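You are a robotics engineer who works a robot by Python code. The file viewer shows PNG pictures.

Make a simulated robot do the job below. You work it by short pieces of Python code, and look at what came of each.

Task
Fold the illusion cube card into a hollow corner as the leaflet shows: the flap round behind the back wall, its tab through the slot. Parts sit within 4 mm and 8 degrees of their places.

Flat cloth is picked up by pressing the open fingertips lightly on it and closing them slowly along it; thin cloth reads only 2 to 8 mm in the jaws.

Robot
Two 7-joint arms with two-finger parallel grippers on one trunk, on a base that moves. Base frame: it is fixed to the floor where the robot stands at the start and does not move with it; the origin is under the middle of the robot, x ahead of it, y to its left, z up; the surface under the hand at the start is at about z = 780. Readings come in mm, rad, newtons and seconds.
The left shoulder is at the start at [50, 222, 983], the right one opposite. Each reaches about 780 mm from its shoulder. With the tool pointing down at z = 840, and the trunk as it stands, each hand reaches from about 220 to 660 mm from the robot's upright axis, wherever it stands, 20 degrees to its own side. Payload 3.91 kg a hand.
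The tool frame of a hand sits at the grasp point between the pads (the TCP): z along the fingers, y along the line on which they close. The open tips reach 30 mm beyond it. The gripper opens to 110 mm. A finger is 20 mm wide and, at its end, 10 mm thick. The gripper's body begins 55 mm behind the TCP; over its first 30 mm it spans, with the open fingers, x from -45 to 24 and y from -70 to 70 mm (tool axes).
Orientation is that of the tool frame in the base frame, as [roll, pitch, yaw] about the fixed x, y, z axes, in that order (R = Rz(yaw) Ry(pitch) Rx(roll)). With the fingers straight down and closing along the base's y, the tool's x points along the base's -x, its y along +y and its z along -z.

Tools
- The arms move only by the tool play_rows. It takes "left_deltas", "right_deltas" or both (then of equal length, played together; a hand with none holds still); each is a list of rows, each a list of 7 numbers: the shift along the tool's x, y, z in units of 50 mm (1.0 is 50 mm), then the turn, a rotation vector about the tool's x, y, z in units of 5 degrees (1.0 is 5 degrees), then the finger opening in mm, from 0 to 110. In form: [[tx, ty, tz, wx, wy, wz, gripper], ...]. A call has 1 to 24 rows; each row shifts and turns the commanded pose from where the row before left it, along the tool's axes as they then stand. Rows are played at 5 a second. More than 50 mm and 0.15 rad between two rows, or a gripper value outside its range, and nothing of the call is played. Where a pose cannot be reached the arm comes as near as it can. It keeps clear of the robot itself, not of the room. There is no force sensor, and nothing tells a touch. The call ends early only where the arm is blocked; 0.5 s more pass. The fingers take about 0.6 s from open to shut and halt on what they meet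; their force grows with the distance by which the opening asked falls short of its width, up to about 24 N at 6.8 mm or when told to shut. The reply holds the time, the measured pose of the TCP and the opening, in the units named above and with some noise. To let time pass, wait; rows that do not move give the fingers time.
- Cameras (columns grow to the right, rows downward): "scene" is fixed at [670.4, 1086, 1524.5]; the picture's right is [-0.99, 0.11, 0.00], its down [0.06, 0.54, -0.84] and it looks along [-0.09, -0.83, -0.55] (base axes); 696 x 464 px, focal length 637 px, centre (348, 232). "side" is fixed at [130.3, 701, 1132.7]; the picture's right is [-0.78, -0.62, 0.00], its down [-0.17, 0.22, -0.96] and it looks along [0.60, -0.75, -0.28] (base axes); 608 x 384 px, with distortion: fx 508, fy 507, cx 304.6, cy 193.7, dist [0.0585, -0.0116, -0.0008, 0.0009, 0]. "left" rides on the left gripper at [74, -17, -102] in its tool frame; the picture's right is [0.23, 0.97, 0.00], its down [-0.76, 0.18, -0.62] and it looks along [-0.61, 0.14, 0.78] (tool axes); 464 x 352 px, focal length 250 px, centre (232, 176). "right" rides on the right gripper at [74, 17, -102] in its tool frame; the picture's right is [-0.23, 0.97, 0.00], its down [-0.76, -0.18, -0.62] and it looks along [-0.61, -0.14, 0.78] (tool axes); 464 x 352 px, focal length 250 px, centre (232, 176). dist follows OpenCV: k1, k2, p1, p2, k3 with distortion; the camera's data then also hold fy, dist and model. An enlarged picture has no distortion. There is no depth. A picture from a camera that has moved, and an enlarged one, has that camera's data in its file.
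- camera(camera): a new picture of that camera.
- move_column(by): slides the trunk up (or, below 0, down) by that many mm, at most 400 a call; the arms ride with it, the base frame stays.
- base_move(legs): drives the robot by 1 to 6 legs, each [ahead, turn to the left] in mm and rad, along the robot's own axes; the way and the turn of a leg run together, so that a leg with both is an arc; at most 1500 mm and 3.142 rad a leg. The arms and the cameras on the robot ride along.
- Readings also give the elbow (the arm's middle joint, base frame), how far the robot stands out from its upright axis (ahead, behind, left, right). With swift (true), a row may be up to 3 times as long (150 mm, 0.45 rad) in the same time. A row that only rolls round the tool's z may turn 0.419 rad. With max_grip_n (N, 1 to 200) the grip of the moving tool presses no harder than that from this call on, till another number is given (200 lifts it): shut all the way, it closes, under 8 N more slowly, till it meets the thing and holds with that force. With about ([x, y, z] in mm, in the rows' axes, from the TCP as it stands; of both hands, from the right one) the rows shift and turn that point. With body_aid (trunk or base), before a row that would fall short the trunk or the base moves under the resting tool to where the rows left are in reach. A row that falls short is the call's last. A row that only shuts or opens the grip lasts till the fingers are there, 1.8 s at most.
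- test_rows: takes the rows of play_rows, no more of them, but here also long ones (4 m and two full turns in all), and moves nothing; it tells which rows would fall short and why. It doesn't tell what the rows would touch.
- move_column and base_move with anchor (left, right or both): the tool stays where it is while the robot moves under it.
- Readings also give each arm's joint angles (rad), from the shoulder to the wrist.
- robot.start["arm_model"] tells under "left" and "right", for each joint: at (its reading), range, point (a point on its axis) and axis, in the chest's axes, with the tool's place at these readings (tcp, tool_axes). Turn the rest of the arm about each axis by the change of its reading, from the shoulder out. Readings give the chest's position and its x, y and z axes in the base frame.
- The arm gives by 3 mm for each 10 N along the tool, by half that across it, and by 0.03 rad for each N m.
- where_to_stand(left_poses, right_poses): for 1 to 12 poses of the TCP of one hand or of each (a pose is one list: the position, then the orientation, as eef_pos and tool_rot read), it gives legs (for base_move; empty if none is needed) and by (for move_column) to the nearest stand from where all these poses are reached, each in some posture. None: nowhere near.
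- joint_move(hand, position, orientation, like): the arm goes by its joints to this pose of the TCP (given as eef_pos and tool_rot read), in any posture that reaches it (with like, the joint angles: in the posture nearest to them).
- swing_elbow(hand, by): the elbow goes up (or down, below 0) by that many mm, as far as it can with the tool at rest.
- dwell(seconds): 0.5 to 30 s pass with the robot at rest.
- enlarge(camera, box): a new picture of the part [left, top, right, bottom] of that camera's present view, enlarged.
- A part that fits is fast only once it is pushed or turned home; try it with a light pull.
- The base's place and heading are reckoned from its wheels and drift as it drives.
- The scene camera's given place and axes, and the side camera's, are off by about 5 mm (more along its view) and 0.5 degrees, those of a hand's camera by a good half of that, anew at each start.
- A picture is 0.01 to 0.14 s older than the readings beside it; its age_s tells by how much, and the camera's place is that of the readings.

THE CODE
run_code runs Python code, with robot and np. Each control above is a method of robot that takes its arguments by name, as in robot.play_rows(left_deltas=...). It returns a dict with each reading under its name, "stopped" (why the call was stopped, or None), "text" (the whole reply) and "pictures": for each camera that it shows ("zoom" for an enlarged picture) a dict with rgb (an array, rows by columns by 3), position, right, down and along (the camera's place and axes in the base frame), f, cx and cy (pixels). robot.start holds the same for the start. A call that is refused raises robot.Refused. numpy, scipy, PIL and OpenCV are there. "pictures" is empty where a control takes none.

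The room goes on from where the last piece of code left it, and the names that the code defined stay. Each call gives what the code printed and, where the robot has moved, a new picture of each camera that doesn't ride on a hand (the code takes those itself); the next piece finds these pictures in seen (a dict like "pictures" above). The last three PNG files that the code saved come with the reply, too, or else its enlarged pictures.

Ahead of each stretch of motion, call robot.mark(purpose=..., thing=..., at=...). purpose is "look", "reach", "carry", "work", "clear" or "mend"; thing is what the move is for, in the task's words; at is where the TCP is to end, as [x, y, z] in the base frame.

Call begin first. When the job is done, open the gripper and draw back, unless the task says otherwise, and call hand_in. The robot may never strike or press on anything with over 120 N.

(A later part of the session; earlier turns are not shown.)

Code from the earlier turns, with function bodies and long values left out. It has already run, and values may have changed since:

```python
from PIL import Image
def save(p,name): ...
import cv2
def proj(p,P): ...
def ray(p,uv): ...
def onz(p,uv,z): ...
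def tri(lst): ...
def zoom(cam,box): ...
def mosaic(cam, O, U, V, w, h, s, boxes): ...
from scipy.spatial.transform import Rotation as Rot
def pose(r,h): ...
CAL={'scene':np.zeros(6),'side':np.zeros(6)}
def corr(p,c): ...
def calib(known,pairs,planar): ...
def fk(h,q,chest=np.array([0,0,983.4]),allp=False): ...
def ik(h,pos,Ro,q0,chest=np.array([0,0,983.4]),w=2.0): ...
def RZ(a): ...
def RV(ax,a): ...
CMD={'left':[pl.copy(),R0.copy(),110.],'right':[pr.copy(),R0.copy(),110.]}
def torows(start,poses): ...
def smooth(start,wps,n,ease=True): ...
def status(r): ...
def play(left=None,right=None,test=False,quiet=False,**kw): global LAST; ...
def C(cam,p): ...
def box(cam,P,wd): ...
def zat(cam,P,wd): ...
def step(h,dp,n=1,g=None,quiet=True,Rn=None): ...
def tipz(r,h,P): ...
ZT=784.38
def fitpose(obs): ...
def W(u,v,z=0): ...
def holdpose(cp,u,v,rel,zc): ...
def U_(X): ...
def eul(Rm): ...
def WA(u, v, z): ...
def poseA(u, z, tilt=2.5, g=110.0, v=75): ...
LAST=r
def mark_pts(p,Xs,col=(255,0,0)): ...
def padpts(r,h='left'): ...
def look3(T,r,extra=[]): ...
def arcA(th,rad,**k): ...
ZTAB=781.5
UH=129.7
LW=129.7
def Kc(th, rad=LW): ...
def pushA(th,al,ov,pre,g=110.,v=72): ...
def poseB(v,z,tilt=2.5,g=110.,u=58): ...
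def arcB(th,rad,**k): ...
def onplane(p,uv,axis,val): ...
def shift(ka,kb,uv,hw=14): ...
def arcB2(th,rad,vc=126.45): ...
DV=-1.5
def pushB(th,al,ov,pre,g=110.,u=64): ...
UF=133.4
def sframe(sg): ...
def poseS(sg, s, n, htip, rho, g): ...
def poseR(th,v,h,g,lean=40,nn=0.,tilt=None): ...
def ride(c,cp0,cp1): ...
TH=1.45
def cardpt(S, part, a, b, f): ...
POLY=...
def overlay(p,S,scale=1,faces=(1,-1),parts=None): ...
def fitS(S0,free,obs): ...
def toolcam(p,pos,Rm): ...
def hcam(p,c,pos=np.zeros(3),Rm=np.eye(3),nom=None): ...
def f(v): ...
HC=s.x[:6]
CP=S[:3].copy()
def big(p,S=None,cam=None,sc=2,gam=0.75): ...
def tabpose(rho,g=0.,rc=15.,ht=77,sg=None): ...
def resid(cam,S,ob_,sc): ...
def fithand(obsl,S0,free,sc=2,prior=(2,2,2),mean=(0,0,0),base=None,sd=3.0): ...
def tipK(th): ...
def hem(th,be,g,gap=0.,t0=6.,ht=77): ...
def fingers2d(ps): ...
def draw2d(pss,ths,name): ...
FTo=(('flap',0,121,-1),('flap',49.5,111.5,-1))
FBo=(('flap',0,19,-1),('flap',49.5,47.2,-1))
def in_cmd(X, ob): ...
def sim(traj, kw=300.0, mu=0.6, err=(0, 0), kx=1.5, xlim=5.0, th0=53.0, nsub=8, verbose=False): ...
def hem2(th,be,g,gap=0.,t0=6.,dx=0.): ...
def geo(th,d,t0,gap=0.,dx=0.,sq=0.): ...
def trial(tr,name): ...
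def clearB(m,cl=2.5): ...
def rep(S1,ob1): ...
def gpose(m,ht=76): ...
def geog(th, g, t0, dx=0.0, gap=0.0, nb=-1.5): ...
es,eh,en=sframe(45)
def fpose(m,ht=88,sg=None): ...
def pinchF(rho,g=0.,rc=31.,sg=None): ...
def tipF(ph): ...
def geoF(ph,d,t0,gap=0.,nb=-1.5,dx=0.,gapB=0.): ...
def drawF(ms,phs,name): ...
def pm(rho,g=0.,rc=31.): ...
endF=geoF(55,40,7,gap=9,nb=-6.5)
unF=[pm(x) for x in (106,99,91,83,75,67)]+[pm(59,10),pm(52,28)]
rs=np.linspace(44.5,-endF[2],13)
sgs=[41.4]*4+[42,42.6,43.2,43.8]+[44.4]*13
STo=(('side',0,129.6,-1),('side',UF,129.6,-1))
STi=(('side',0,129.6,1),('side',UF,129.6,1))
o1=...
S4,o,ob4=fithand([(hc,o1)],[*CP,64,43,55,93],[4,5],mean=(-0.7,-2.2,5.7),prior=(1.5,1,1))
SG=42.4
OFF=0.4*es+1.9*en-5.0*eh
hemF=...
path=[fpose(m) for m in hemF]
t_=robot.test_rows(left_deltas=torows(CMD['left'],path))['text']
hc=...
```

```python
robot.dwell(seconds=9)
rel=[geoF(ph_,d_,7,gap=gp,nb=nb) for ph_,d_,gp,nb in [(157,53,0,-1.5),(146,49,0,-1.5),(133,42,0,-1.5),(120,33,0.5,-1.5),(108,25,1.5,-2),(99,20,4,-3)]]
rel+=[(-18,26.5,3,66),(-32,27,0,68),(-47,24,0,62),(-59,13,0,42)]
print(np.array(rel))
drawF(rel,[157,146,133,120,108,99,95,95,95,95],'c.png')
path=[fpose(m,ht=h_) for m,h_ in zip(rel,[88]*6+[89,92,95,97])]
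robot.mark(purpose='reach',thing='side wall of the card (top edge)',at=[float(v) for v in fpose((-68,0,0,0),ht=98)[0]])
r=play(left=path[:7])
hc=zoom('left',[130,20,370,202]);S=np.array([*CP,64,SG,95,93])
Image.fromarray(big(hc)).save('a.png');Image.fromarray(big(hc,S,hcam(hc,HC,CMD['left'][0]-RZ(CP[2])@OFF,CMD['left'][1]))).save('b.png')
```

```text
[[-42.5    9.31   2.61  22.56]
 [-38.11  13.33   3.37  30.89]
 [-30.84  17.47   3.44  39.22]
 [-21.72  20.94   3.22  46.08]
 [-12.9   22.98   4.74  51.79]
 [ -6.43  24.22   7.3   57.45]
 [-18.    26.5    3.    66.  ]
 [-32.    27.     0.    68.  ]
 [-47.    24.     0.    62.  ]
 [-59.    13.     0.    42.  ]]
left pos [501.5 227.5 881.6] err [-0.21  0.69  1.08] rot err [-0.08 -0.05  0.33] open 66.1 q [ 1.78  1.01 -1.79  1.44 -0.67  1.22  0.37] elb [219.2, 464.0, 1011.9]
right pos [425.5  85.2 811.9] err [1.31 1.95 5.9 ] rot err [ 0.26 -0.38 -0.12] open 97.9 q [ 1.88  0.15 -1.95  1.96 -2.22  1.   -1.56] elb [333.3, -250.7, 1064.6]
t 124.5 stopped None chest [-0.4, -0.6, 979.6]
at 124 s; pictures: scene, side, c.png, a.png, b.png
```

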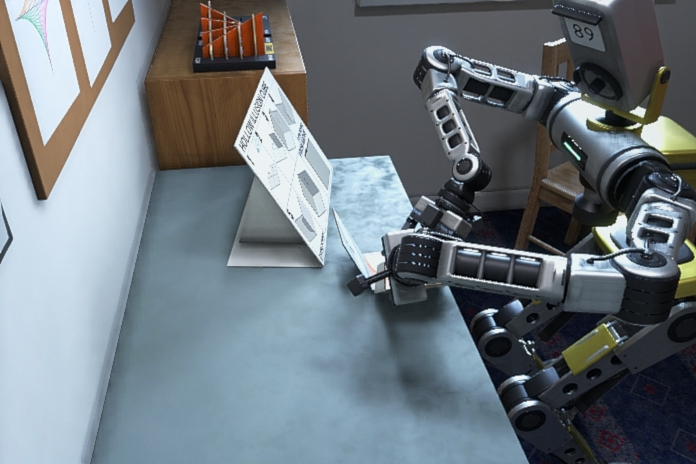

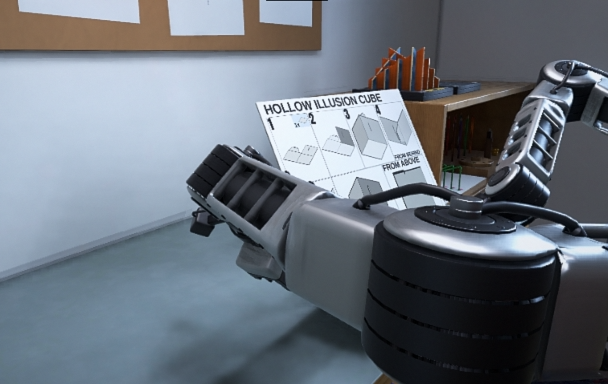

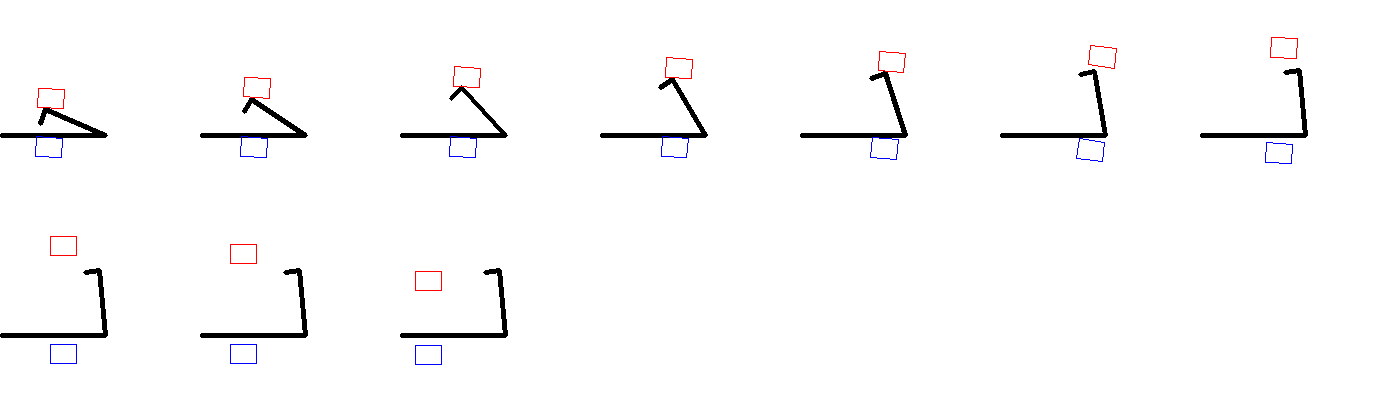

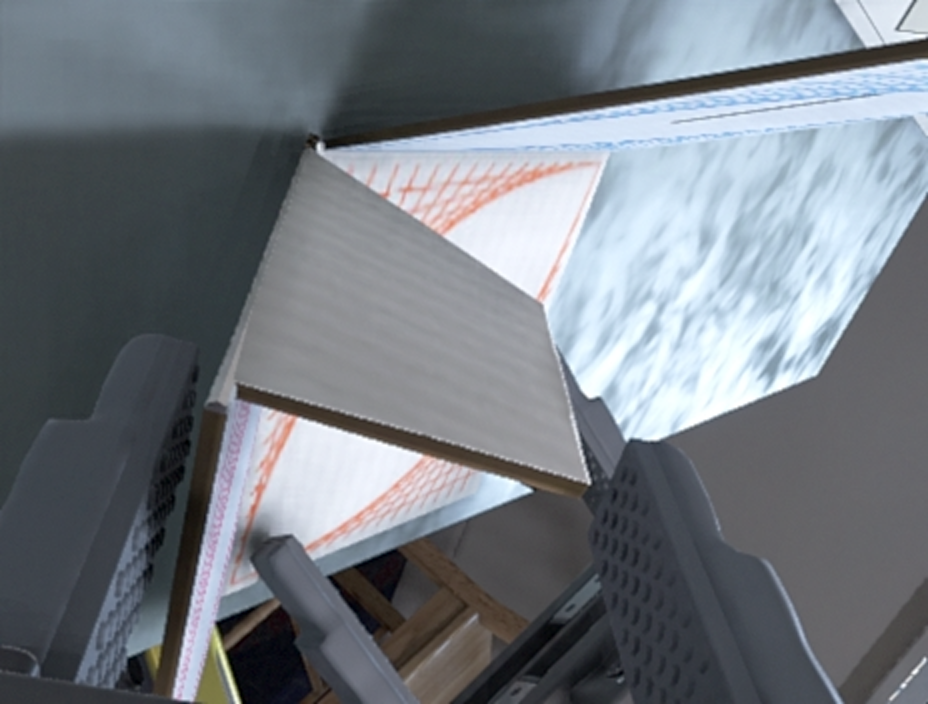

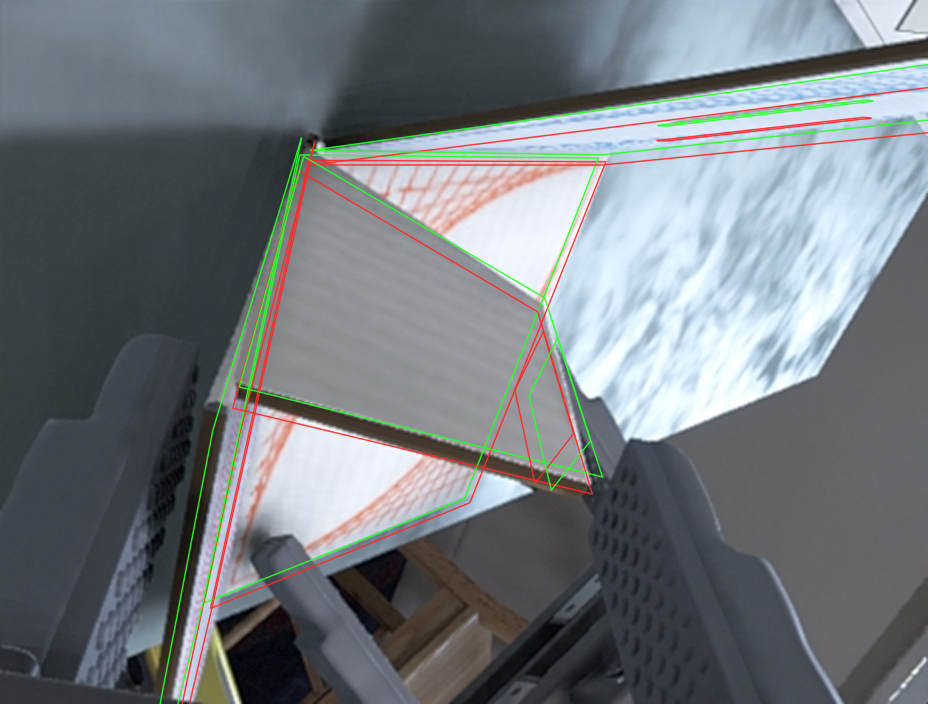

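```python
o1=[(('flap',49.5,111.5,-1),(589,484)),(('flap',49.5,47.2,-1),(543,305)),(*FTo,(240,383)),(*FBo,(320,156)),(*STo,(204,412)),(*STo,(157,690)),(*STi,(174,690)),(*STi,(222,412)),(('base',UH-1.5,0,1),(608,153))]
S4,o,ob4=fithand([(hc,o1)],[*CP,64,42,97,93],[4,5],mean=(-0.7,-2.2,5.7),prior=(2,2,1.5))
Image.fromarray(big(hc,S4,hcam(hc,HC,CMD['left'][0]+ob4,CMD['left'][1]))).save('b.png')
for pt in [('side',65,100,0),('side',65,129,0)]: print(pt,in_cmd(cardpt(S4,*pt),ob4)+[49.5,0,0])
```

```text
offset s,n,h [-1.94 -2.2   4.47] S [396.77  26.02   3.15  64.    41.58  97.9   93.  ] sd [0.5  0.71 0.9  0.33 0.55] res px [ 2.  1. -2. -1.  5. -2.  3.  6.  1. -7. -1.  9.]
('side', 65, 100, 0) [-66.86  -1.11 100.51]
('side', 65, 129, 0) [-66.86  -1.53 129.51]
at 124 s; pictures: b.png
```

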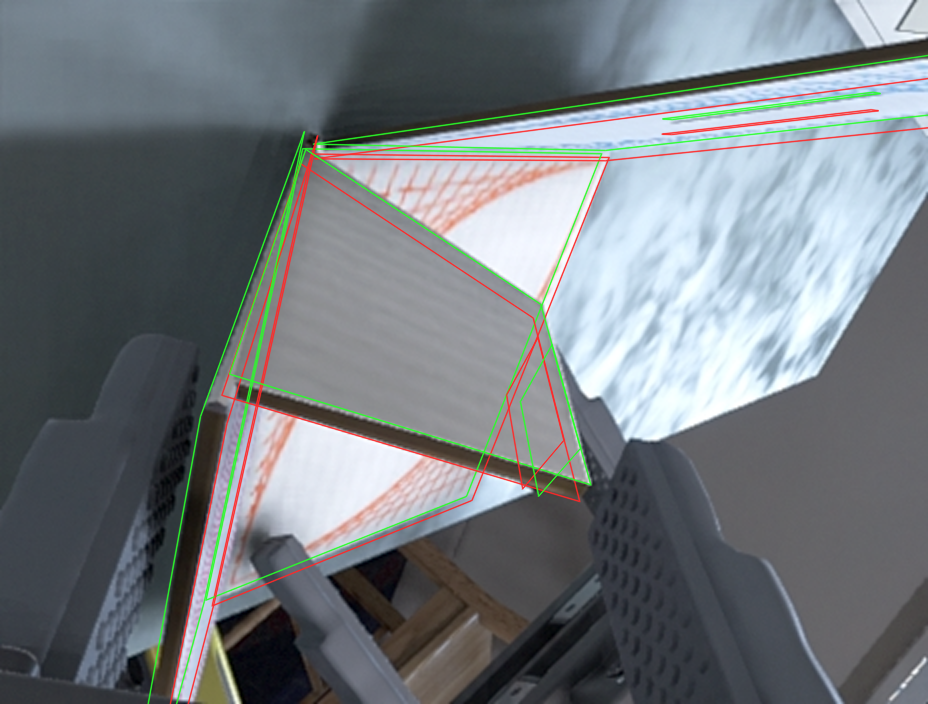

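```python
SG=41.7;OFF=1.5*es+2.1*en-4.7*eh
pp=[fpose(m,ht=h_) for m,h_ in zip([(-32,28,0,68),(-47,25,0,63),(-60,15,0,46),(-68,5,0,26),(-70,0.3,0,10),(-70,0,0,0),(-70,0,0,0)],[92,95,97,99,100,100,100])]
r=play(left=pp)
k1=zat('scene',WA(130,70,60),140);S=np.array([*CP,63,SG,98,93])
Image.fromarray(np.hstack([k1['rgb'],overlay(C('scene',k1),S)])).save('c.png')
kr=robot.camera(camera='right')['pictures']['right'];save(kr,'a.png')
```

```text
left pos [449.  250.1 868.4] err [-0.39 -1.    0.86] rot err [-0.14 -0.18  0.35] open 2.6 q [ 1.77  1.22 -1.78  1.65 -0.71  1.19  0.32] elb [173.0, 497.4, 999.6]
right pos [425.5  85.2 811.9] err [1.31 1.95 5.9 ] rot err [ 0.25 -0.45  0.  ] open 97.9 q [ 1.88  0.15 -1.95  1.96 -2.22  1.   -1.56] elb [333.3, -250.7, 1064.6]
t 126.2 stopped None chest [-0.4, -0.7, 979.6]
at 126 s; pictures: scene, side, c.png, a.png
```

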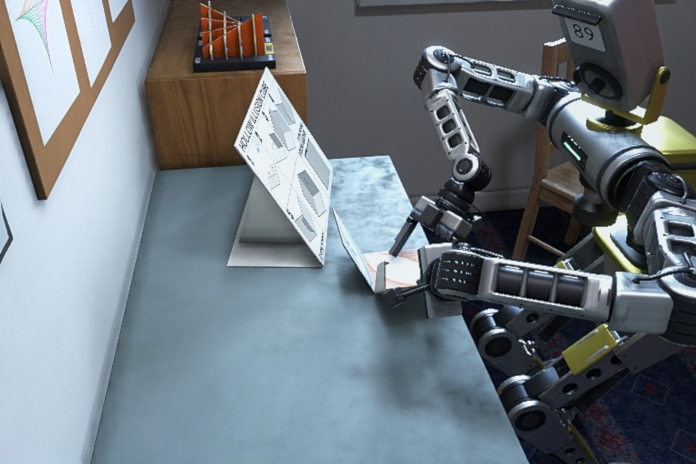

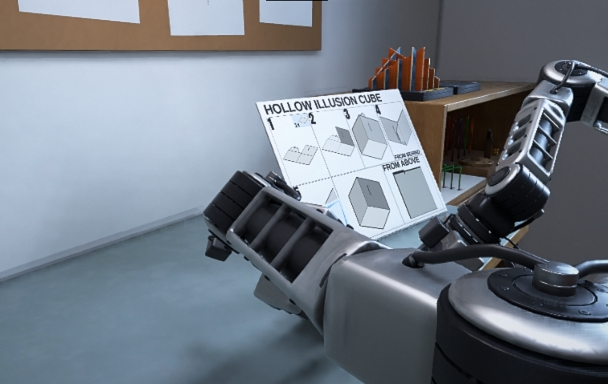

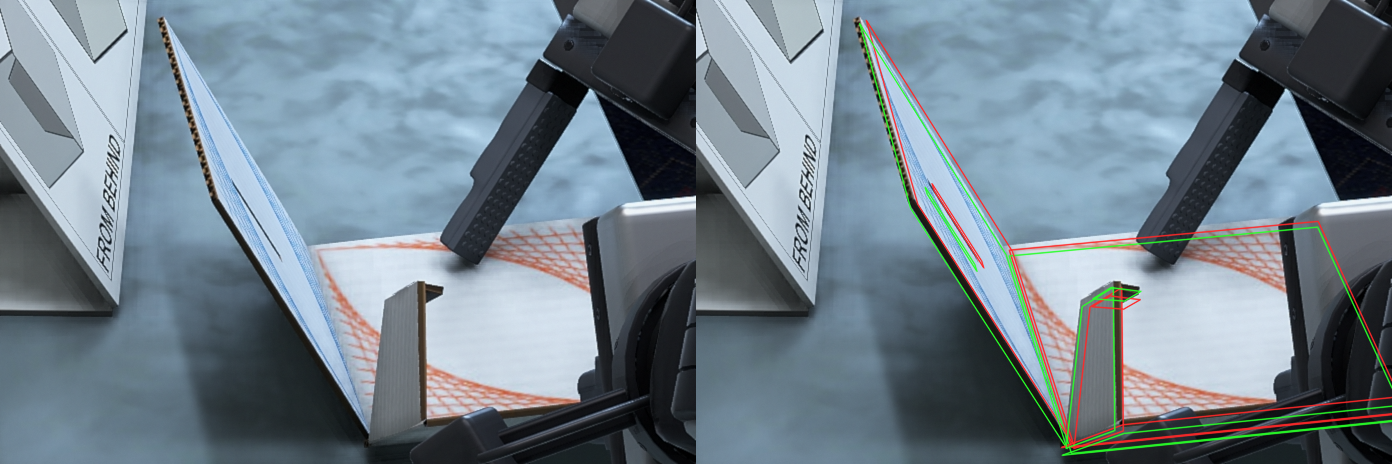

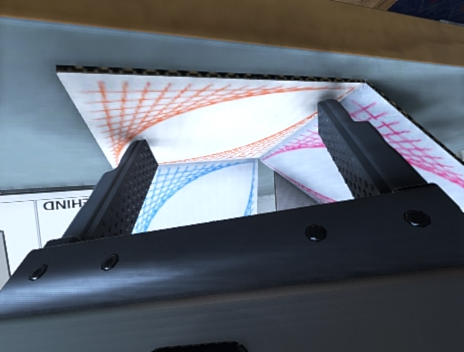

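```python
k2=zat('scene',cardpt(S,'flap',25,100,0),116)
c1,c2=C('scene',k1),C('scene',k2)
def crop(p,uv,hw,hh,sc):
    q=dict(p);x0,y0=int(uv[0]-hw),int(uv[1]-hh);x0=max(x0,0);y0=max(y0,0);q['rgb']=p['rgb'][y0:y0+2*hh,x0:x0+2*hw].copy();q['cx']=p['cx']-x0;q['cy']=p['cy']-y0;return q
cc=crop(c2,proj(c2,cardpt(S,'flap',25,100,0))[0],90,120,4)
Image.fromarray(np.hstack([big(cc,sc=4),big(cc,S,cc,sc=4)])).save('a.png')
```

```text
at 126 s; pictures: a.png
```

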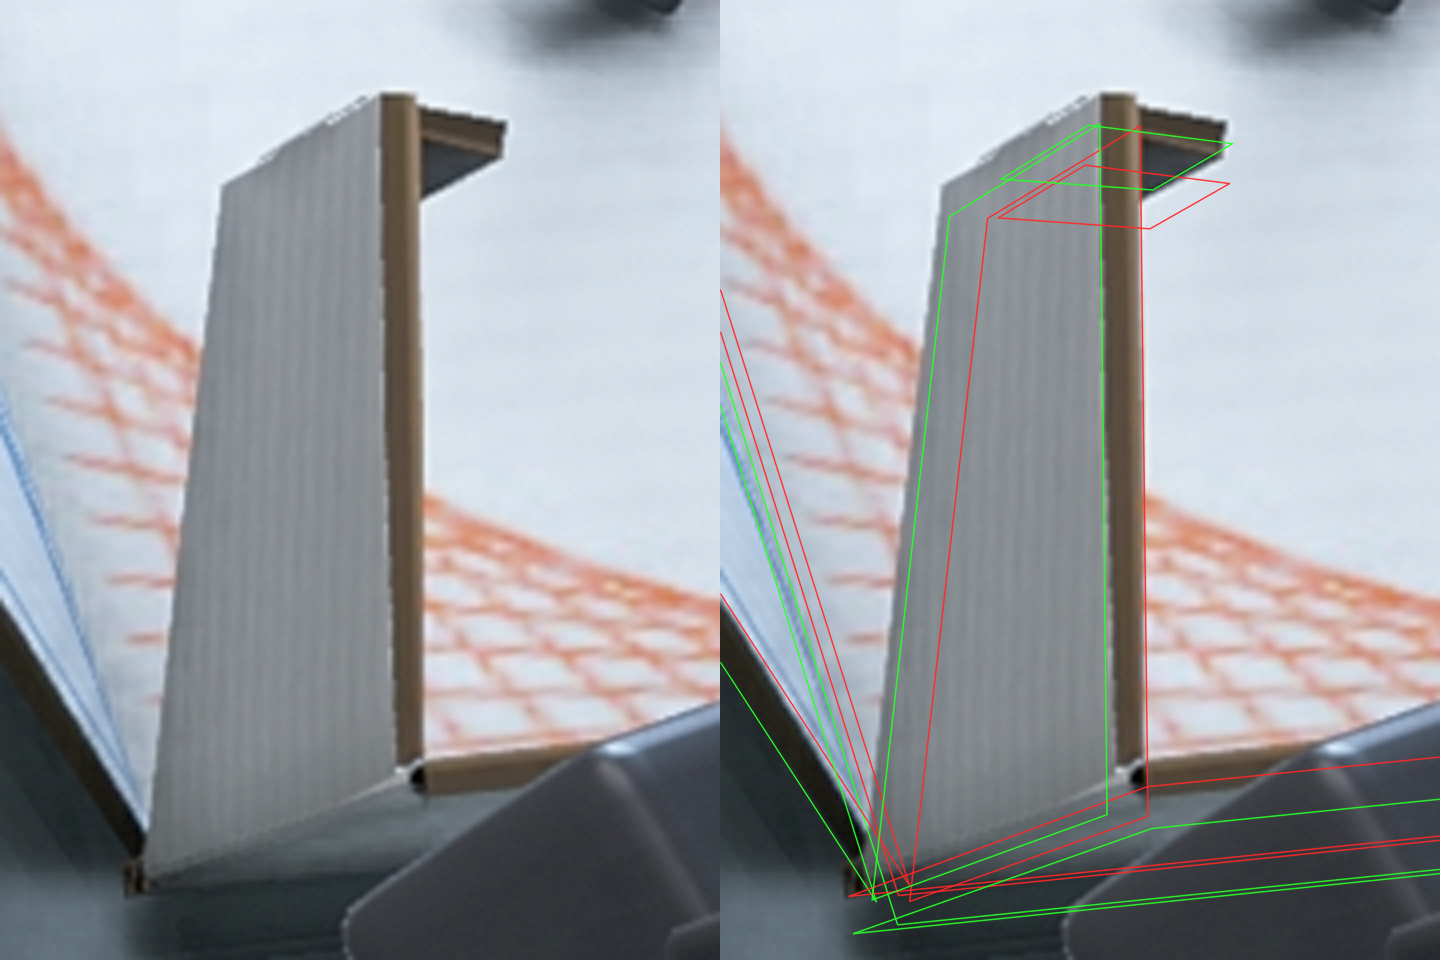

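```python
S=fitS(S,[0,1,2,3,4,5,6],[(c1,('back',0,129.7,1),(166,17)),(c1,('back',0,129.7,-1),(158,21)),(c1,('back',127.5,129.7,1),(218,197)),(c1,('back',127.5,129.7,-1),(211,202)),(c1,('base',UH-1,0,1),(309,245)),
 (cc,('flap',49.5,111.5,-1),np.array([380,95])/4),(cc,('flap',49.5,47.2,-1),np.array([223,186])/4),(cc,('side',UF,129.6,1),np.array([422,759])/4),(cc,('side',UF,0,-1),np.array([127,893])/4),(cc,('tab',11,95.6,-1),np.array([508,122])/4),(cc,('tab',11,95.6,1),np.array([502,157])/4)])
CPL=CP.copy();CPR=S[:3].copy()
def withCP(cp,fn,*a,**k):
    global CP
    old=CP;CP=cp
    try: return fn(*a,**k)
    finally: CP=old
OFR=np.array([-1.0,0,0.])  # the right hand reads about 1 mm beyond its aim
def pushR(th,tau,g,gap=0.,v=36,dep=26,lean=45,back=0.):
    t=np.radians(tau);eh=np.array([np.cos(t),0,np.sin(t)]);en=np.array([-np.sin(t),0,np.cos(t)]);ev=np.array([0,1.,0]);l=np.radians(lean)
    z=np.sin(l)*ev-np.cos(l)*eh;x=np.cos(l)*ev+np.sin(l)*eh;Rn=RZ(CPR[2])@np.c_[x,np.cross(z,x),z]
    K=Kc(th);X=np.array([K[0],v,K[1]])-dep*eh+(max(g,2.9)/2-gap)*en-back*z+OFR
    return withCP(CPR,WA,*X)-Rn@[0,0,30],Rn,float(g)
c=CMD['right'];pre=pushR(62.5,80,70,gap=8,back=52);at=pushR(62.5,80,70,gap=6)
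from scipy.spatial.transform import Slerp
sl=Slerp([0,1],Rot.from_matrix([c[1],pre[1]]))
w1=(c[0]+[-2,-3,22],sl(0.03).as_matrix(),96);w2=(withCP(CPR,WA,70,-5,125),sl(0.5).as_matrix(),80)
go=smooth(c,[w1,w2,pre,at],24)
print(np.degrees(Rot.from_matrix(c[1].T@pre[1]).magnitude()))
play(right=go,test=True)
def UR(X): return withCP(CPR,U_,X)+[0,0,ZT-ZTAB]
q=np.array(LAST['right_joint angles'])
for p,Rm,g in go:
    q,e1,e2=ik('right',p,Rm,q);print(UR(p+Rm@[0,g/2+5,30]),UR(p+Rm@[0,-g/2-5,30]),'cam',UR(p+Rm@[85,17,-100]),q,round(e1,1))
```

```text
S [398.53  20.44   3.68  62.87  41.37  98.51  94.67] res mm [-0.56 -0.44 -0.01 -0.62  0.26  0.64  0.19  0.21  0.54 -0.35 -0.15  0.07 -0.09 -0.03  0.18 -0.1  -0.59  0.44  0.05 -0.14  0.18  0.19]
142.3153184198496
right_deltas 24 max step 21.99351233230909 max turn 0.19408830944514857
every row is in reach
[ 22.14 116.99  13.85] [69.68 21.06 11.88] cam [-95.33  17.15  54.98] [ 1.89  0.15 -1.94  1.96 -2.18  1.01 -1.56] 0.0
[ 22.63 115.1   26.41] [66.51 18.81 21.69] cam [-96.93  18.92  69.71] [ 1.91  0.17 -1.91  1.96 -2.11  1.02 -1.57] 0.0
[ 24.76 111.98  36.71] [63.58 15.18 28.33] cam [-97.3   20.83  83.23] [ 1.92  0.18 -1.88  1.95 -2.04  1.03 -1.57] 0.0
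[ 28.22 107.31  47.86] [60.56 10.2  35.23] cam [-96.42  22.48  98.74] [ 1.93  0.2  -1.85  1.94 -1.96  1.04 -1.57] 0.0
[ 33.24 100.93  59.3 ] [57.64  3.94 42.07] cam [-93.63  23.66 115.84] [ 1.93  0.23 -1.82  1.92 -1.87  1.06 -1.57] 0.0
[39.93 92.85 70.5 ] [54.95 -3.29 48.63] cam [-88.34  24.24 134.11] [ 1.93  0.26 -1.78  1.88 -1.77  1.08 -1.57] 0.0
[48.25 83.3  81.  ] [ 52.64 -10.94  54.85] cam [-80.03  24.15 153.04] [ 1.93  0.28 -1.75  1.84 -1.67  1.1  -1.56] 0.0
[57.99 72.77 90.44] [ 50.85 -18.31  60.79] cam [-68.43  23.39 172.07] [ 1.92  0.31 -1.72  1.79 -1.57  1.13 -1.55] 0.0
[68.78 61.98 98.56] [ 49.73 -24.58  66.55] cam [-53.59  22.1  190.58] [ 1.91  0.33 -1.69  1.73 -1.47  1.17 -1.53] 0.0
[ 80.13  51.84 105.27] [ 49.38 -28.88  72.29] cam [-35.92  20.63 207.92] [ 1.89  0.35 -1.67  1.66 -1.38  1.2  -1.5 ] 0.0
[ 91.49  43.45 110.63] [ 49.88 -30.41  78.11] cam [-16.24  19.51 223.56] [ 1.88  0.35 -1.65  1.58 -1.3   1.23 -1.47] 0.0
[103.02  37.38 114.87] [ 51.57 -28.76  84.17] cam [  5.4   19.16 237.45] [ 1.86  0.35 -1.63  1.5  -1.22  1.26 -1.42] 0.0
[118.01  31.02 118.29] [ 56.67 -25.39  91.26] cam [ 33.93  17.26 250.9 ] [ 1.83  0.33 -1.61  1.4  -1.14  1.29 -1.37] 0.0
[135.16  24.26 120.79] [ 65.18 -20.93  99.44] cam [ 67.48  12.62 262.51] [ 1.81  0.31 -1.59  1.27 -1.06  1.33 -1.31] 0.0
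[152.47  17.66 122.4 ] [ 76.32 -15.97 108.23] cam [102.33   5.25 271.03] [ 1.78  0.29 -1.57  1.14 -0.98  1.36 -1.25] 0.0
[168.41  11.75 123.31] [ 88.84 -11.2  116.88] cam [134.95  -3.9  276.16] [ 1.75  0.26 -1.56  1.01 -0.92  1.4  -1.18] 0.0
[181.89   6.9  123.77] [101.2   -7.17 124.57] cam [162.64 -13.39 278.42] [ 1.73  0.23 -1.54  0.9  -0.86  1.42 -1.12] 0.0
[192.32   3.28 123.98] [111.91  -4.13 130.7 ] cam [183.87 -21.75 278.84] [ 1.72  0.2  -1.53  0.8  -0.83  1.44 -1.07] 0.0
[199.46   0.89 124.07] [119.84  -2.14 134.95] cam [198.21 -27.95 278.44] [ 1.71  0.18 -1.52  0.73 -0.8   1.46 -1.04] 0.0
[203.43  -0.4  124.1 ] [124.43  -1.08 137.31] cam [206.05 -31.52 277.98] [ 1.7   0.16 -1.52  0.69 -0.79  1.46 -1.02] 0.0
[204.59  -0.77 124.1 ] [125.81  -0.77 137.99] cam [208.34 -32.58 277.81] [ 1.7   0.16 -1.52  0.68 -0.78  1.47 -1.02] 0.0
[202.61   8.9  114.69] [123.82   8.9  128.59] cam [206.36 -22.92 268.41] [ 1.69  0.15 -1.52  0.71 -0.79  1.43 -1.01] 0.0
[199.15  24.45  99.53] [120.37  24.45 113.42] cam [202.9   -7.37 253.24] [ 1.66  0.14 -1.53  0.74 -0.8   1.38 -0.99] 0.0
[196.24  36.    88.24] [117.45  36.   102.13] cam [199.99   4.18 241.95] [ 1.64  0.13 -1.54  0.76 -0.8   1.35 -0.98] 0.0
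at 126 s; pictures: scene, side
```

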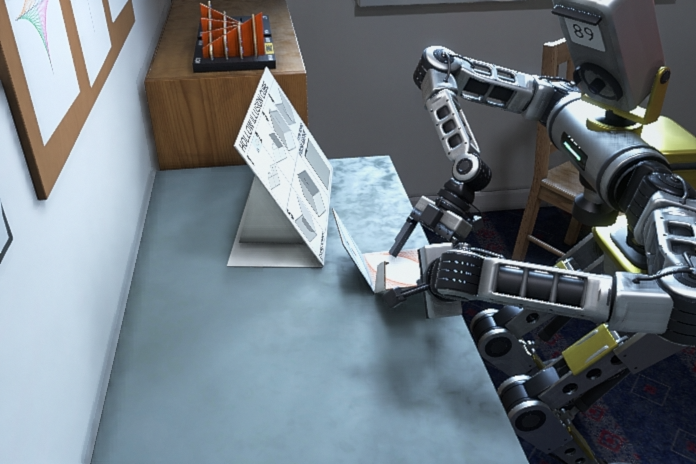

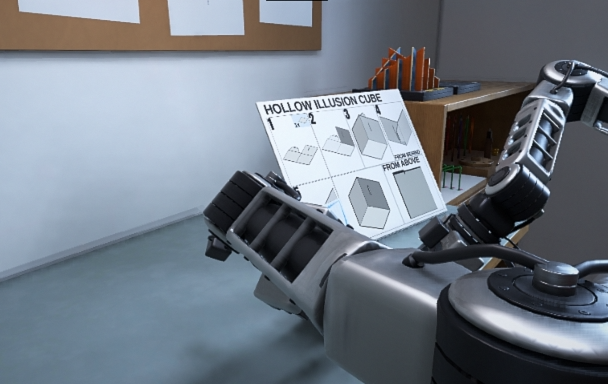

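```python
print(OFR, TH, LW, DV, POLY, HC, CAL)
ps=C('scene',zat('scene',[470,120,840],170)); pd=C('side',zat('side',[470,120,840],260))
Image.fromarray(np.hstack([cv2.resize(ps['rgb'],(696,464)),cv2.resize(overlay(ps,S),(696,464))])).save('a.png')
Image.fromarray(np.hstack([pd['rgb'],overlay(pd,S)])).save('b.png')
pl_=robot.camera(camera='left')['pictures']['left']; pr_=robot.camera(camera='right')['pictures']['right']
Image.fromarray(np.hstack([big(pl_),big(pr_)])).save('c.png')
```

```text
[-1.  0.  0.] 1.45 129.7 -1.5 {'base': [(0, 0), (129.7, 0), (129.7, 129.6), (0, 129.6)], 'back': [(0, 0), (127.5, 0), (127.5, 129.7), (0, 129.7)], 'slot': [(77.5, 59), (82, 59), (82, 100.7), (77.5, 100.7)], 'side': [(0.2, 0), (133.4, 0), (133.4, 129.6), (0.2, 129.6)], 'flap': [(0, 19), (49.5, 47.2), (49.5, 111.5), (0, 121)], 'tab': [(0, 61), (11, 63.5), (11, 95.6), (0, 98)]} [ 0.04 -2.23 -3.58  0.07 -0.09 -0.03] {'scene': array([-1.63, -5.02,  4.13, -0.03,  0.04, -0.04]), 'side': array([-0.09, -0.75,  4.66,  0.08, -0.04,  0.06])}
at 126 s; pictures: a.png, b.png, c.png
```

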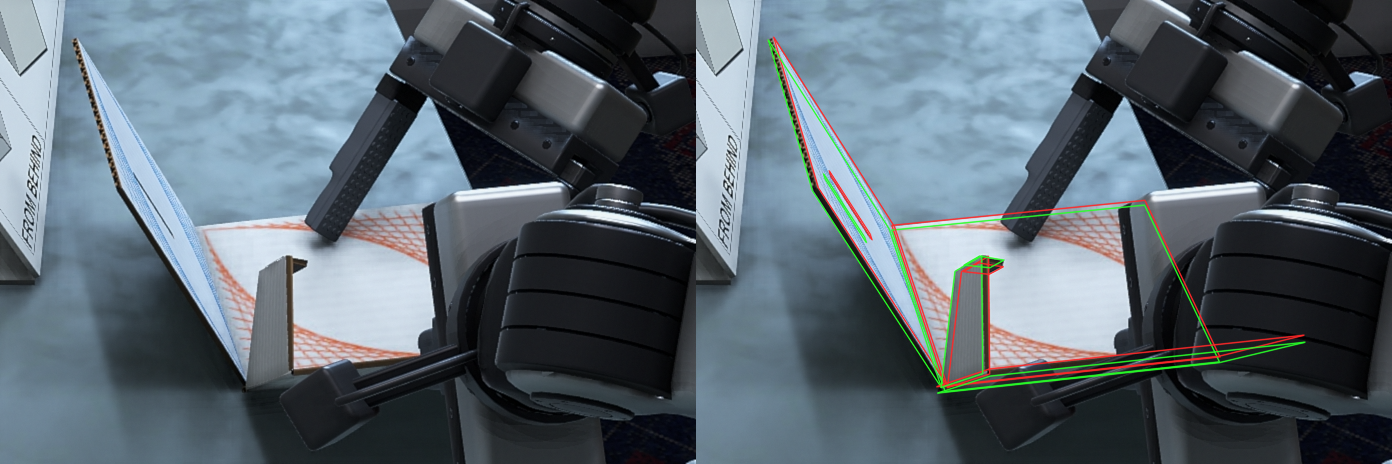

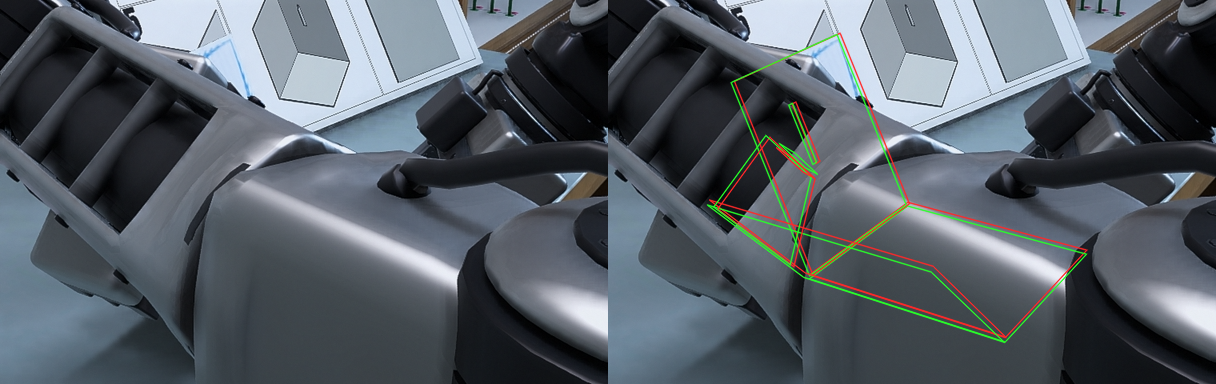

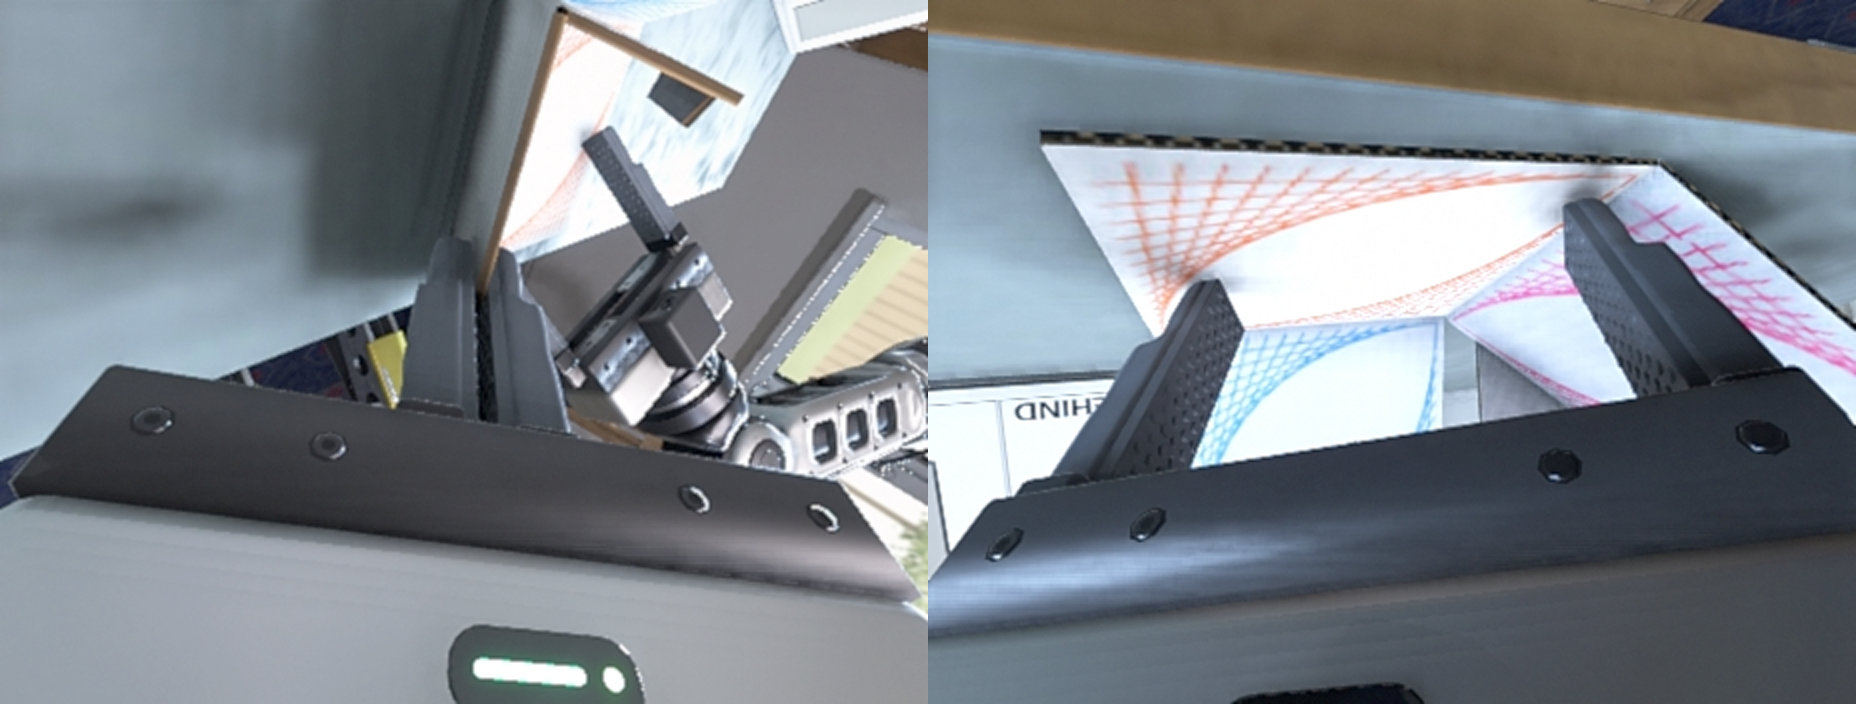

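```python
from scipy.spatial import cKDTree
from matplotlib.path import Path as MP
```

```text
Traceback (most recent call last):
  File "code94", line 2, in <module>
    from matplotlib.path import Path as MP
ModuleNotFoundError: No module named 'matplotlib'
at 126 s; pictures: none, as the robot has not moved
```

```python
from scipy.spatial import cKDTree
def cardcloud(S,parts=('base','back','side','flap','tab'),d=3.):
    out={}
    for nm in parts:
        pl=np.array(POLY[nm],np.float32);a=np.linspace(pl[:,0].min(),pl[:,0].max(),int(np.ptp(pl[:,0])/d)+2);b=np.linspace(pl[:,1].min(),pl[:,1].max(),int(np.ptp(pl[:,1])/d)+2)
        pts=[(x,y) for x in a for y in b if cv2.pointPolygonTest(pl,(float(x),float(y)),True)>-0.3]
        o=cardpt(S,nm,0,0,0);ea=cardpt(S,nm,1,0,0)-o;eb=cardpt(S,nm,0,1,0)-o
        P=np.array(pts);out[nm]=o+P[:,:1]*ea+P[:,1:]*eb
    return out
def boxes(h,g):
    sy=-17 if h=='left' else 17
    B={'f+':([-10,g/2,-5],[10,g/2+11,30]),'f-':([-10,-g/2-11,-5],[10,-g/2,30]),
       'F+':([-10,g/2,-55],[10,g/2+17,-5]),'F-':([-10,-g/2-17,-55],[10,-g/2,-5]),
       'body':([-45,-70,-85],[24,70,-55]),'body2':([-50,-62,-125],[40,62,-85]),'wrist':([-48,-48,-260],[48,48,-125]),
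       'cam':([50,sy-24,-135],[102,sy+24,-90])}
    return {k:(np.array(a,float),np.array(b,float)) for k,(a,b) in B.items()}
def dbox(P,ps_,lo,hi):
    L=(P-ps_[0])@ps_[1];q=np.maximum(lo-L,L-hi);return (np.linalg.norm(np.maximum(q,0),axis=1)+np.minimum(q.max(1),0)).min()
def handcloud(h,ps_,d=6.):
    out=[]
    for k,(lo,hi) in boxes(h,ps_[2]).items():
        ax=[np.linspace(lo[i],hi[i],int((hi[i]-lo[i])/d)+2) for i in range(3)];G=np.stack(np.meshgrid(*ax,indexing='ij'),-1)
        m=np.zeros(G.shape[:3],bool);m[[0,-1]]=True;m[:,[0,-1]]=True;m[:,:,[0,-1]]=True;out.append(G[m])
    return ps_[0]+np.vstack(out)@ps_[1].T
def clear(h,ps_,clouds):
    res=[]
    for nm,P in clouds.items():
        dd={k:dbox(P,ps_,lo,hi) for k,(lo,hi) in boxes(h,ps_[2]).items()};k=min(dd,key=dd.get);res.append('%s:%s %.1f'%(nm,k,dd[k]))
    return ' | '.join(res)
LEAF=np.array([[x,y,z] for y in np.arange(-400,65,8.) for z in np.arange(783,1010,8.) for x in [610+0.56*(z-783)-(63-y)*0.12]])
cl=cardcloud(S);cl['L']=handcloud('left',CMD['left']);cl['leaf']=LEAF
print(w1[0],w1[2],w2[0],w2[2],pre[0],at[0])
for i,p_ in enumerate(go): print(i,p_[0],round(p_[2]),clear('right',p_,cl))
```

```text
[422.19  80.25 828.  ] 96 [468.71  19.95 906.5 ] 80 [568.48   9.35 933.44] [557.78  45.51 897.57]
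0 [423.02  82.02 816.93] 97 base:f- 3.8 | back:f- 53.3 | side:f+ 12.1 | flap:f+ 103.3 | tab:f+ 106.9 | L:f+ 94.2 | leaf:f- 131.7
1 [422.2   80.11 828.51] 96 base:f- 13.6 | back:f- 59.8 | side:f+ 22.1 | flap:f+ 101.3 | tab:f+ 101.0 | L:f+ 89.1 | leaf:f- 135.6
2 [422.59  77.02 837.51] 95 base:f- 20.3 | back:f- 65.1 | side:f+ 31.8 | flap:f+ 98.1 | tab:f+ 96.0 | L:f+ 87.0 | leaf:f- 138.9
3 [423.89  72.56 847.17] 93 base:f- 27.3 | back:f- 70.6 | side:f+ 43.3 | flap:f+ 94.2 | tab:f+ 90.4 | L:f+ 87.4 | leaf:f- 142.3
4 [426.34  66.64 857.03] 91 base:f- 34.4 | back:f- 75.9 | side:f+ 56.1 | flap:f+ 89.7 | tab:f+ 85.7 | L:f+ 91.1 | leaf:f- 145.5
5 [430.07  59.4  866.67] 90 base:f- 42.2 | back:f- 81.4 | side:f+ 70.0 | flap:f+ 85.7 | tab:f+ 82.8 | L:f+ 98.7 | leaf:f- 148.6
6 [435.11  51.17 875.79] 88 base:f- 50.4 | back:f- 87.3 | side:f+ 84.3 | flap:f+ 84.0 | tab:f+ 82.9 | L:f+ 108.7 | leaf:f- 151.3
7 [441.36  42.47 884.14] 86 base:f- 58.7 | back:f- 92.0 | side:f+ 98.6 | flap:f+ 85.1 | tab:f+ 86.4 | L:f+ 118.2 | leaf:f- 153.8
8 [448.58  34.05 891.61] 84 base:f- 66.8 | back:f+ 90.9 | side:f+ 112.1 | flap:f+ 89.3 | tab:f+ 92.9 | L:f+ 129.2 | leaf:f- 156.2
9 [456.46  26.75 898.17] 82 base:f- 74.2 | back:f+ 82.9 | side:f+ 124.2 | flap:f+ 95.4 | tab:f+ 99.7 | L:f+ 139.9 | leaf:f- 158.4
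10 [464.59  21.52 903.87] 81 base:f- 80.7 | back:f+ 74.5 | side:f+ 134.3 | flap:f+ 99.7 | tab:f+ 104.2 | L:f+ 149.4 | leaf:f+ 151.5
11 [473.14  18.89 908.91] 79 base:f- 86.5 | back:f+ 65.5 | side:f+ 141.9 | flap:f+ 102.3 | tab:f+ 107.1 | L:f+ 157.6 | leaf:f+ 141.9
12 [485.2   16.83 913.75] 78 base:f- 92.6 | back:f+ 53.3 | side:f+ 149.3 | flap:f+ 106.6 | tab:f+ 111.4 | L:f+ 167.8 | leaf:body 127.4
13 [499.92  14.97 918.33] 76 base:f- 97.9 | back:f+ 39.0 | side:f+ 156.4 | flap:f+ 113.9 | tab:f+ 118.7 | L:f+ 180.4 | leaf:body 104.5
14 [515.67  13.36 922.45] 74 base:f- 104.2 | back:f+ 24.5 | side:f+ 163.9 | flap:f+ 123.9 | tab:f+ 128.7 | L:f+ 194.0 | leaf:body 82.8
15 [530.95  12.02 926.  ] 73 base:f- 111.2 | back:f+ 11.3 | side:f+ 171.4 | flap:f+ 134.0 | tab:f+ 139.1 | L:f- 205.7 | leaf:body 64.5
16 [544.48  10.97 928.87] 72 base:f- 117.6 | back:f+ 0.6 | side:f+ 178.4 | flap:f+ 142.9 | tab:f+ 147.9 | L:f- 205.9 | leaf:body 50.2
17 [555.31  10.2  931.02] 71 base:f- 122.7 | back:f+ 3.5 | side:f+ 184.3 | flap:f- 146.2 | tab:f- 151.3 | L:f- 206.8 | leaf:body 40.3
18 [562.93   9.7  932.45] 70 base:f- 126.3 | back:f+ 7.4 | side:f- 186.9 | flap:f- 146.5 | tab:f- 151.3 | L:f- 207.8 | leaf:body 34.0
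19 [567.21   9.43 933.22] 70 base:f- 128.4 | back:f+ 10.9 | side:f- 187.9 | flap:f- 147.0 | tab:f- 151.6 | L:f- 208.6 | leaf:body 30.8
20 [568.48   9.36 933.43] 70 base:f- 129.0 | back:f+ 11.9 | side:f- 188.2 | flap:f- 147.2 | tab:f- 151.8 | L:f- 208.9 | leaf:body 29.9
21 [565.88  18.88 924.03] 70 base:f- 119.4 | back:f+ 8.9 | side:f- 174.7 | flap:f- 134.1 | tab:f- 139.0 | L:f- 196.5 | leaf:body 28.3
22 [561.43  34.18 908.87] 70 base:f- 104.2 | back:f+ 8.2 | side:f- 153.0 | flap:f- 113.3 | tab:f- 118.8 | L:f- 176.8 | leaf:body 26.7
23 [557.78  45.51 897.57] 70 base:f- 92.9 | back:F+ 7.2 | side:f- 136.8 | flap:f- 98.1 | tab:f- 104.3 | L:f- 162.5 | leaf:body 25.1
at 126 s; pictures: none, as the robot has not moved
```

```python
p0=C('scene',robot.camera(camera='scene')['pictures']['scene'])
im=big(p0,sc=2)
for X in LEAF[::7]:
    uv=proj(p0,X)[0]*2;cv2.circle(im,(int(uv[0]),int(uv[1])),1,(255,0,0),-1)
Image.fromarray(im).save('a.png')
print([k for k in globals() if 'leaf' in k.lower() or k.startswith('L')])
print(robot.start['pictures'].keys())
Image.fromarray(big(robot.start['pictures']['side'])).save('b.png')
```

```text
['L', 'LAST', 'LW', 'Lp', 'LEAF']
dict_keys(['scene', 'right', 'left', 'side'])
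at 126 s; pictures: a.png, b.png
```

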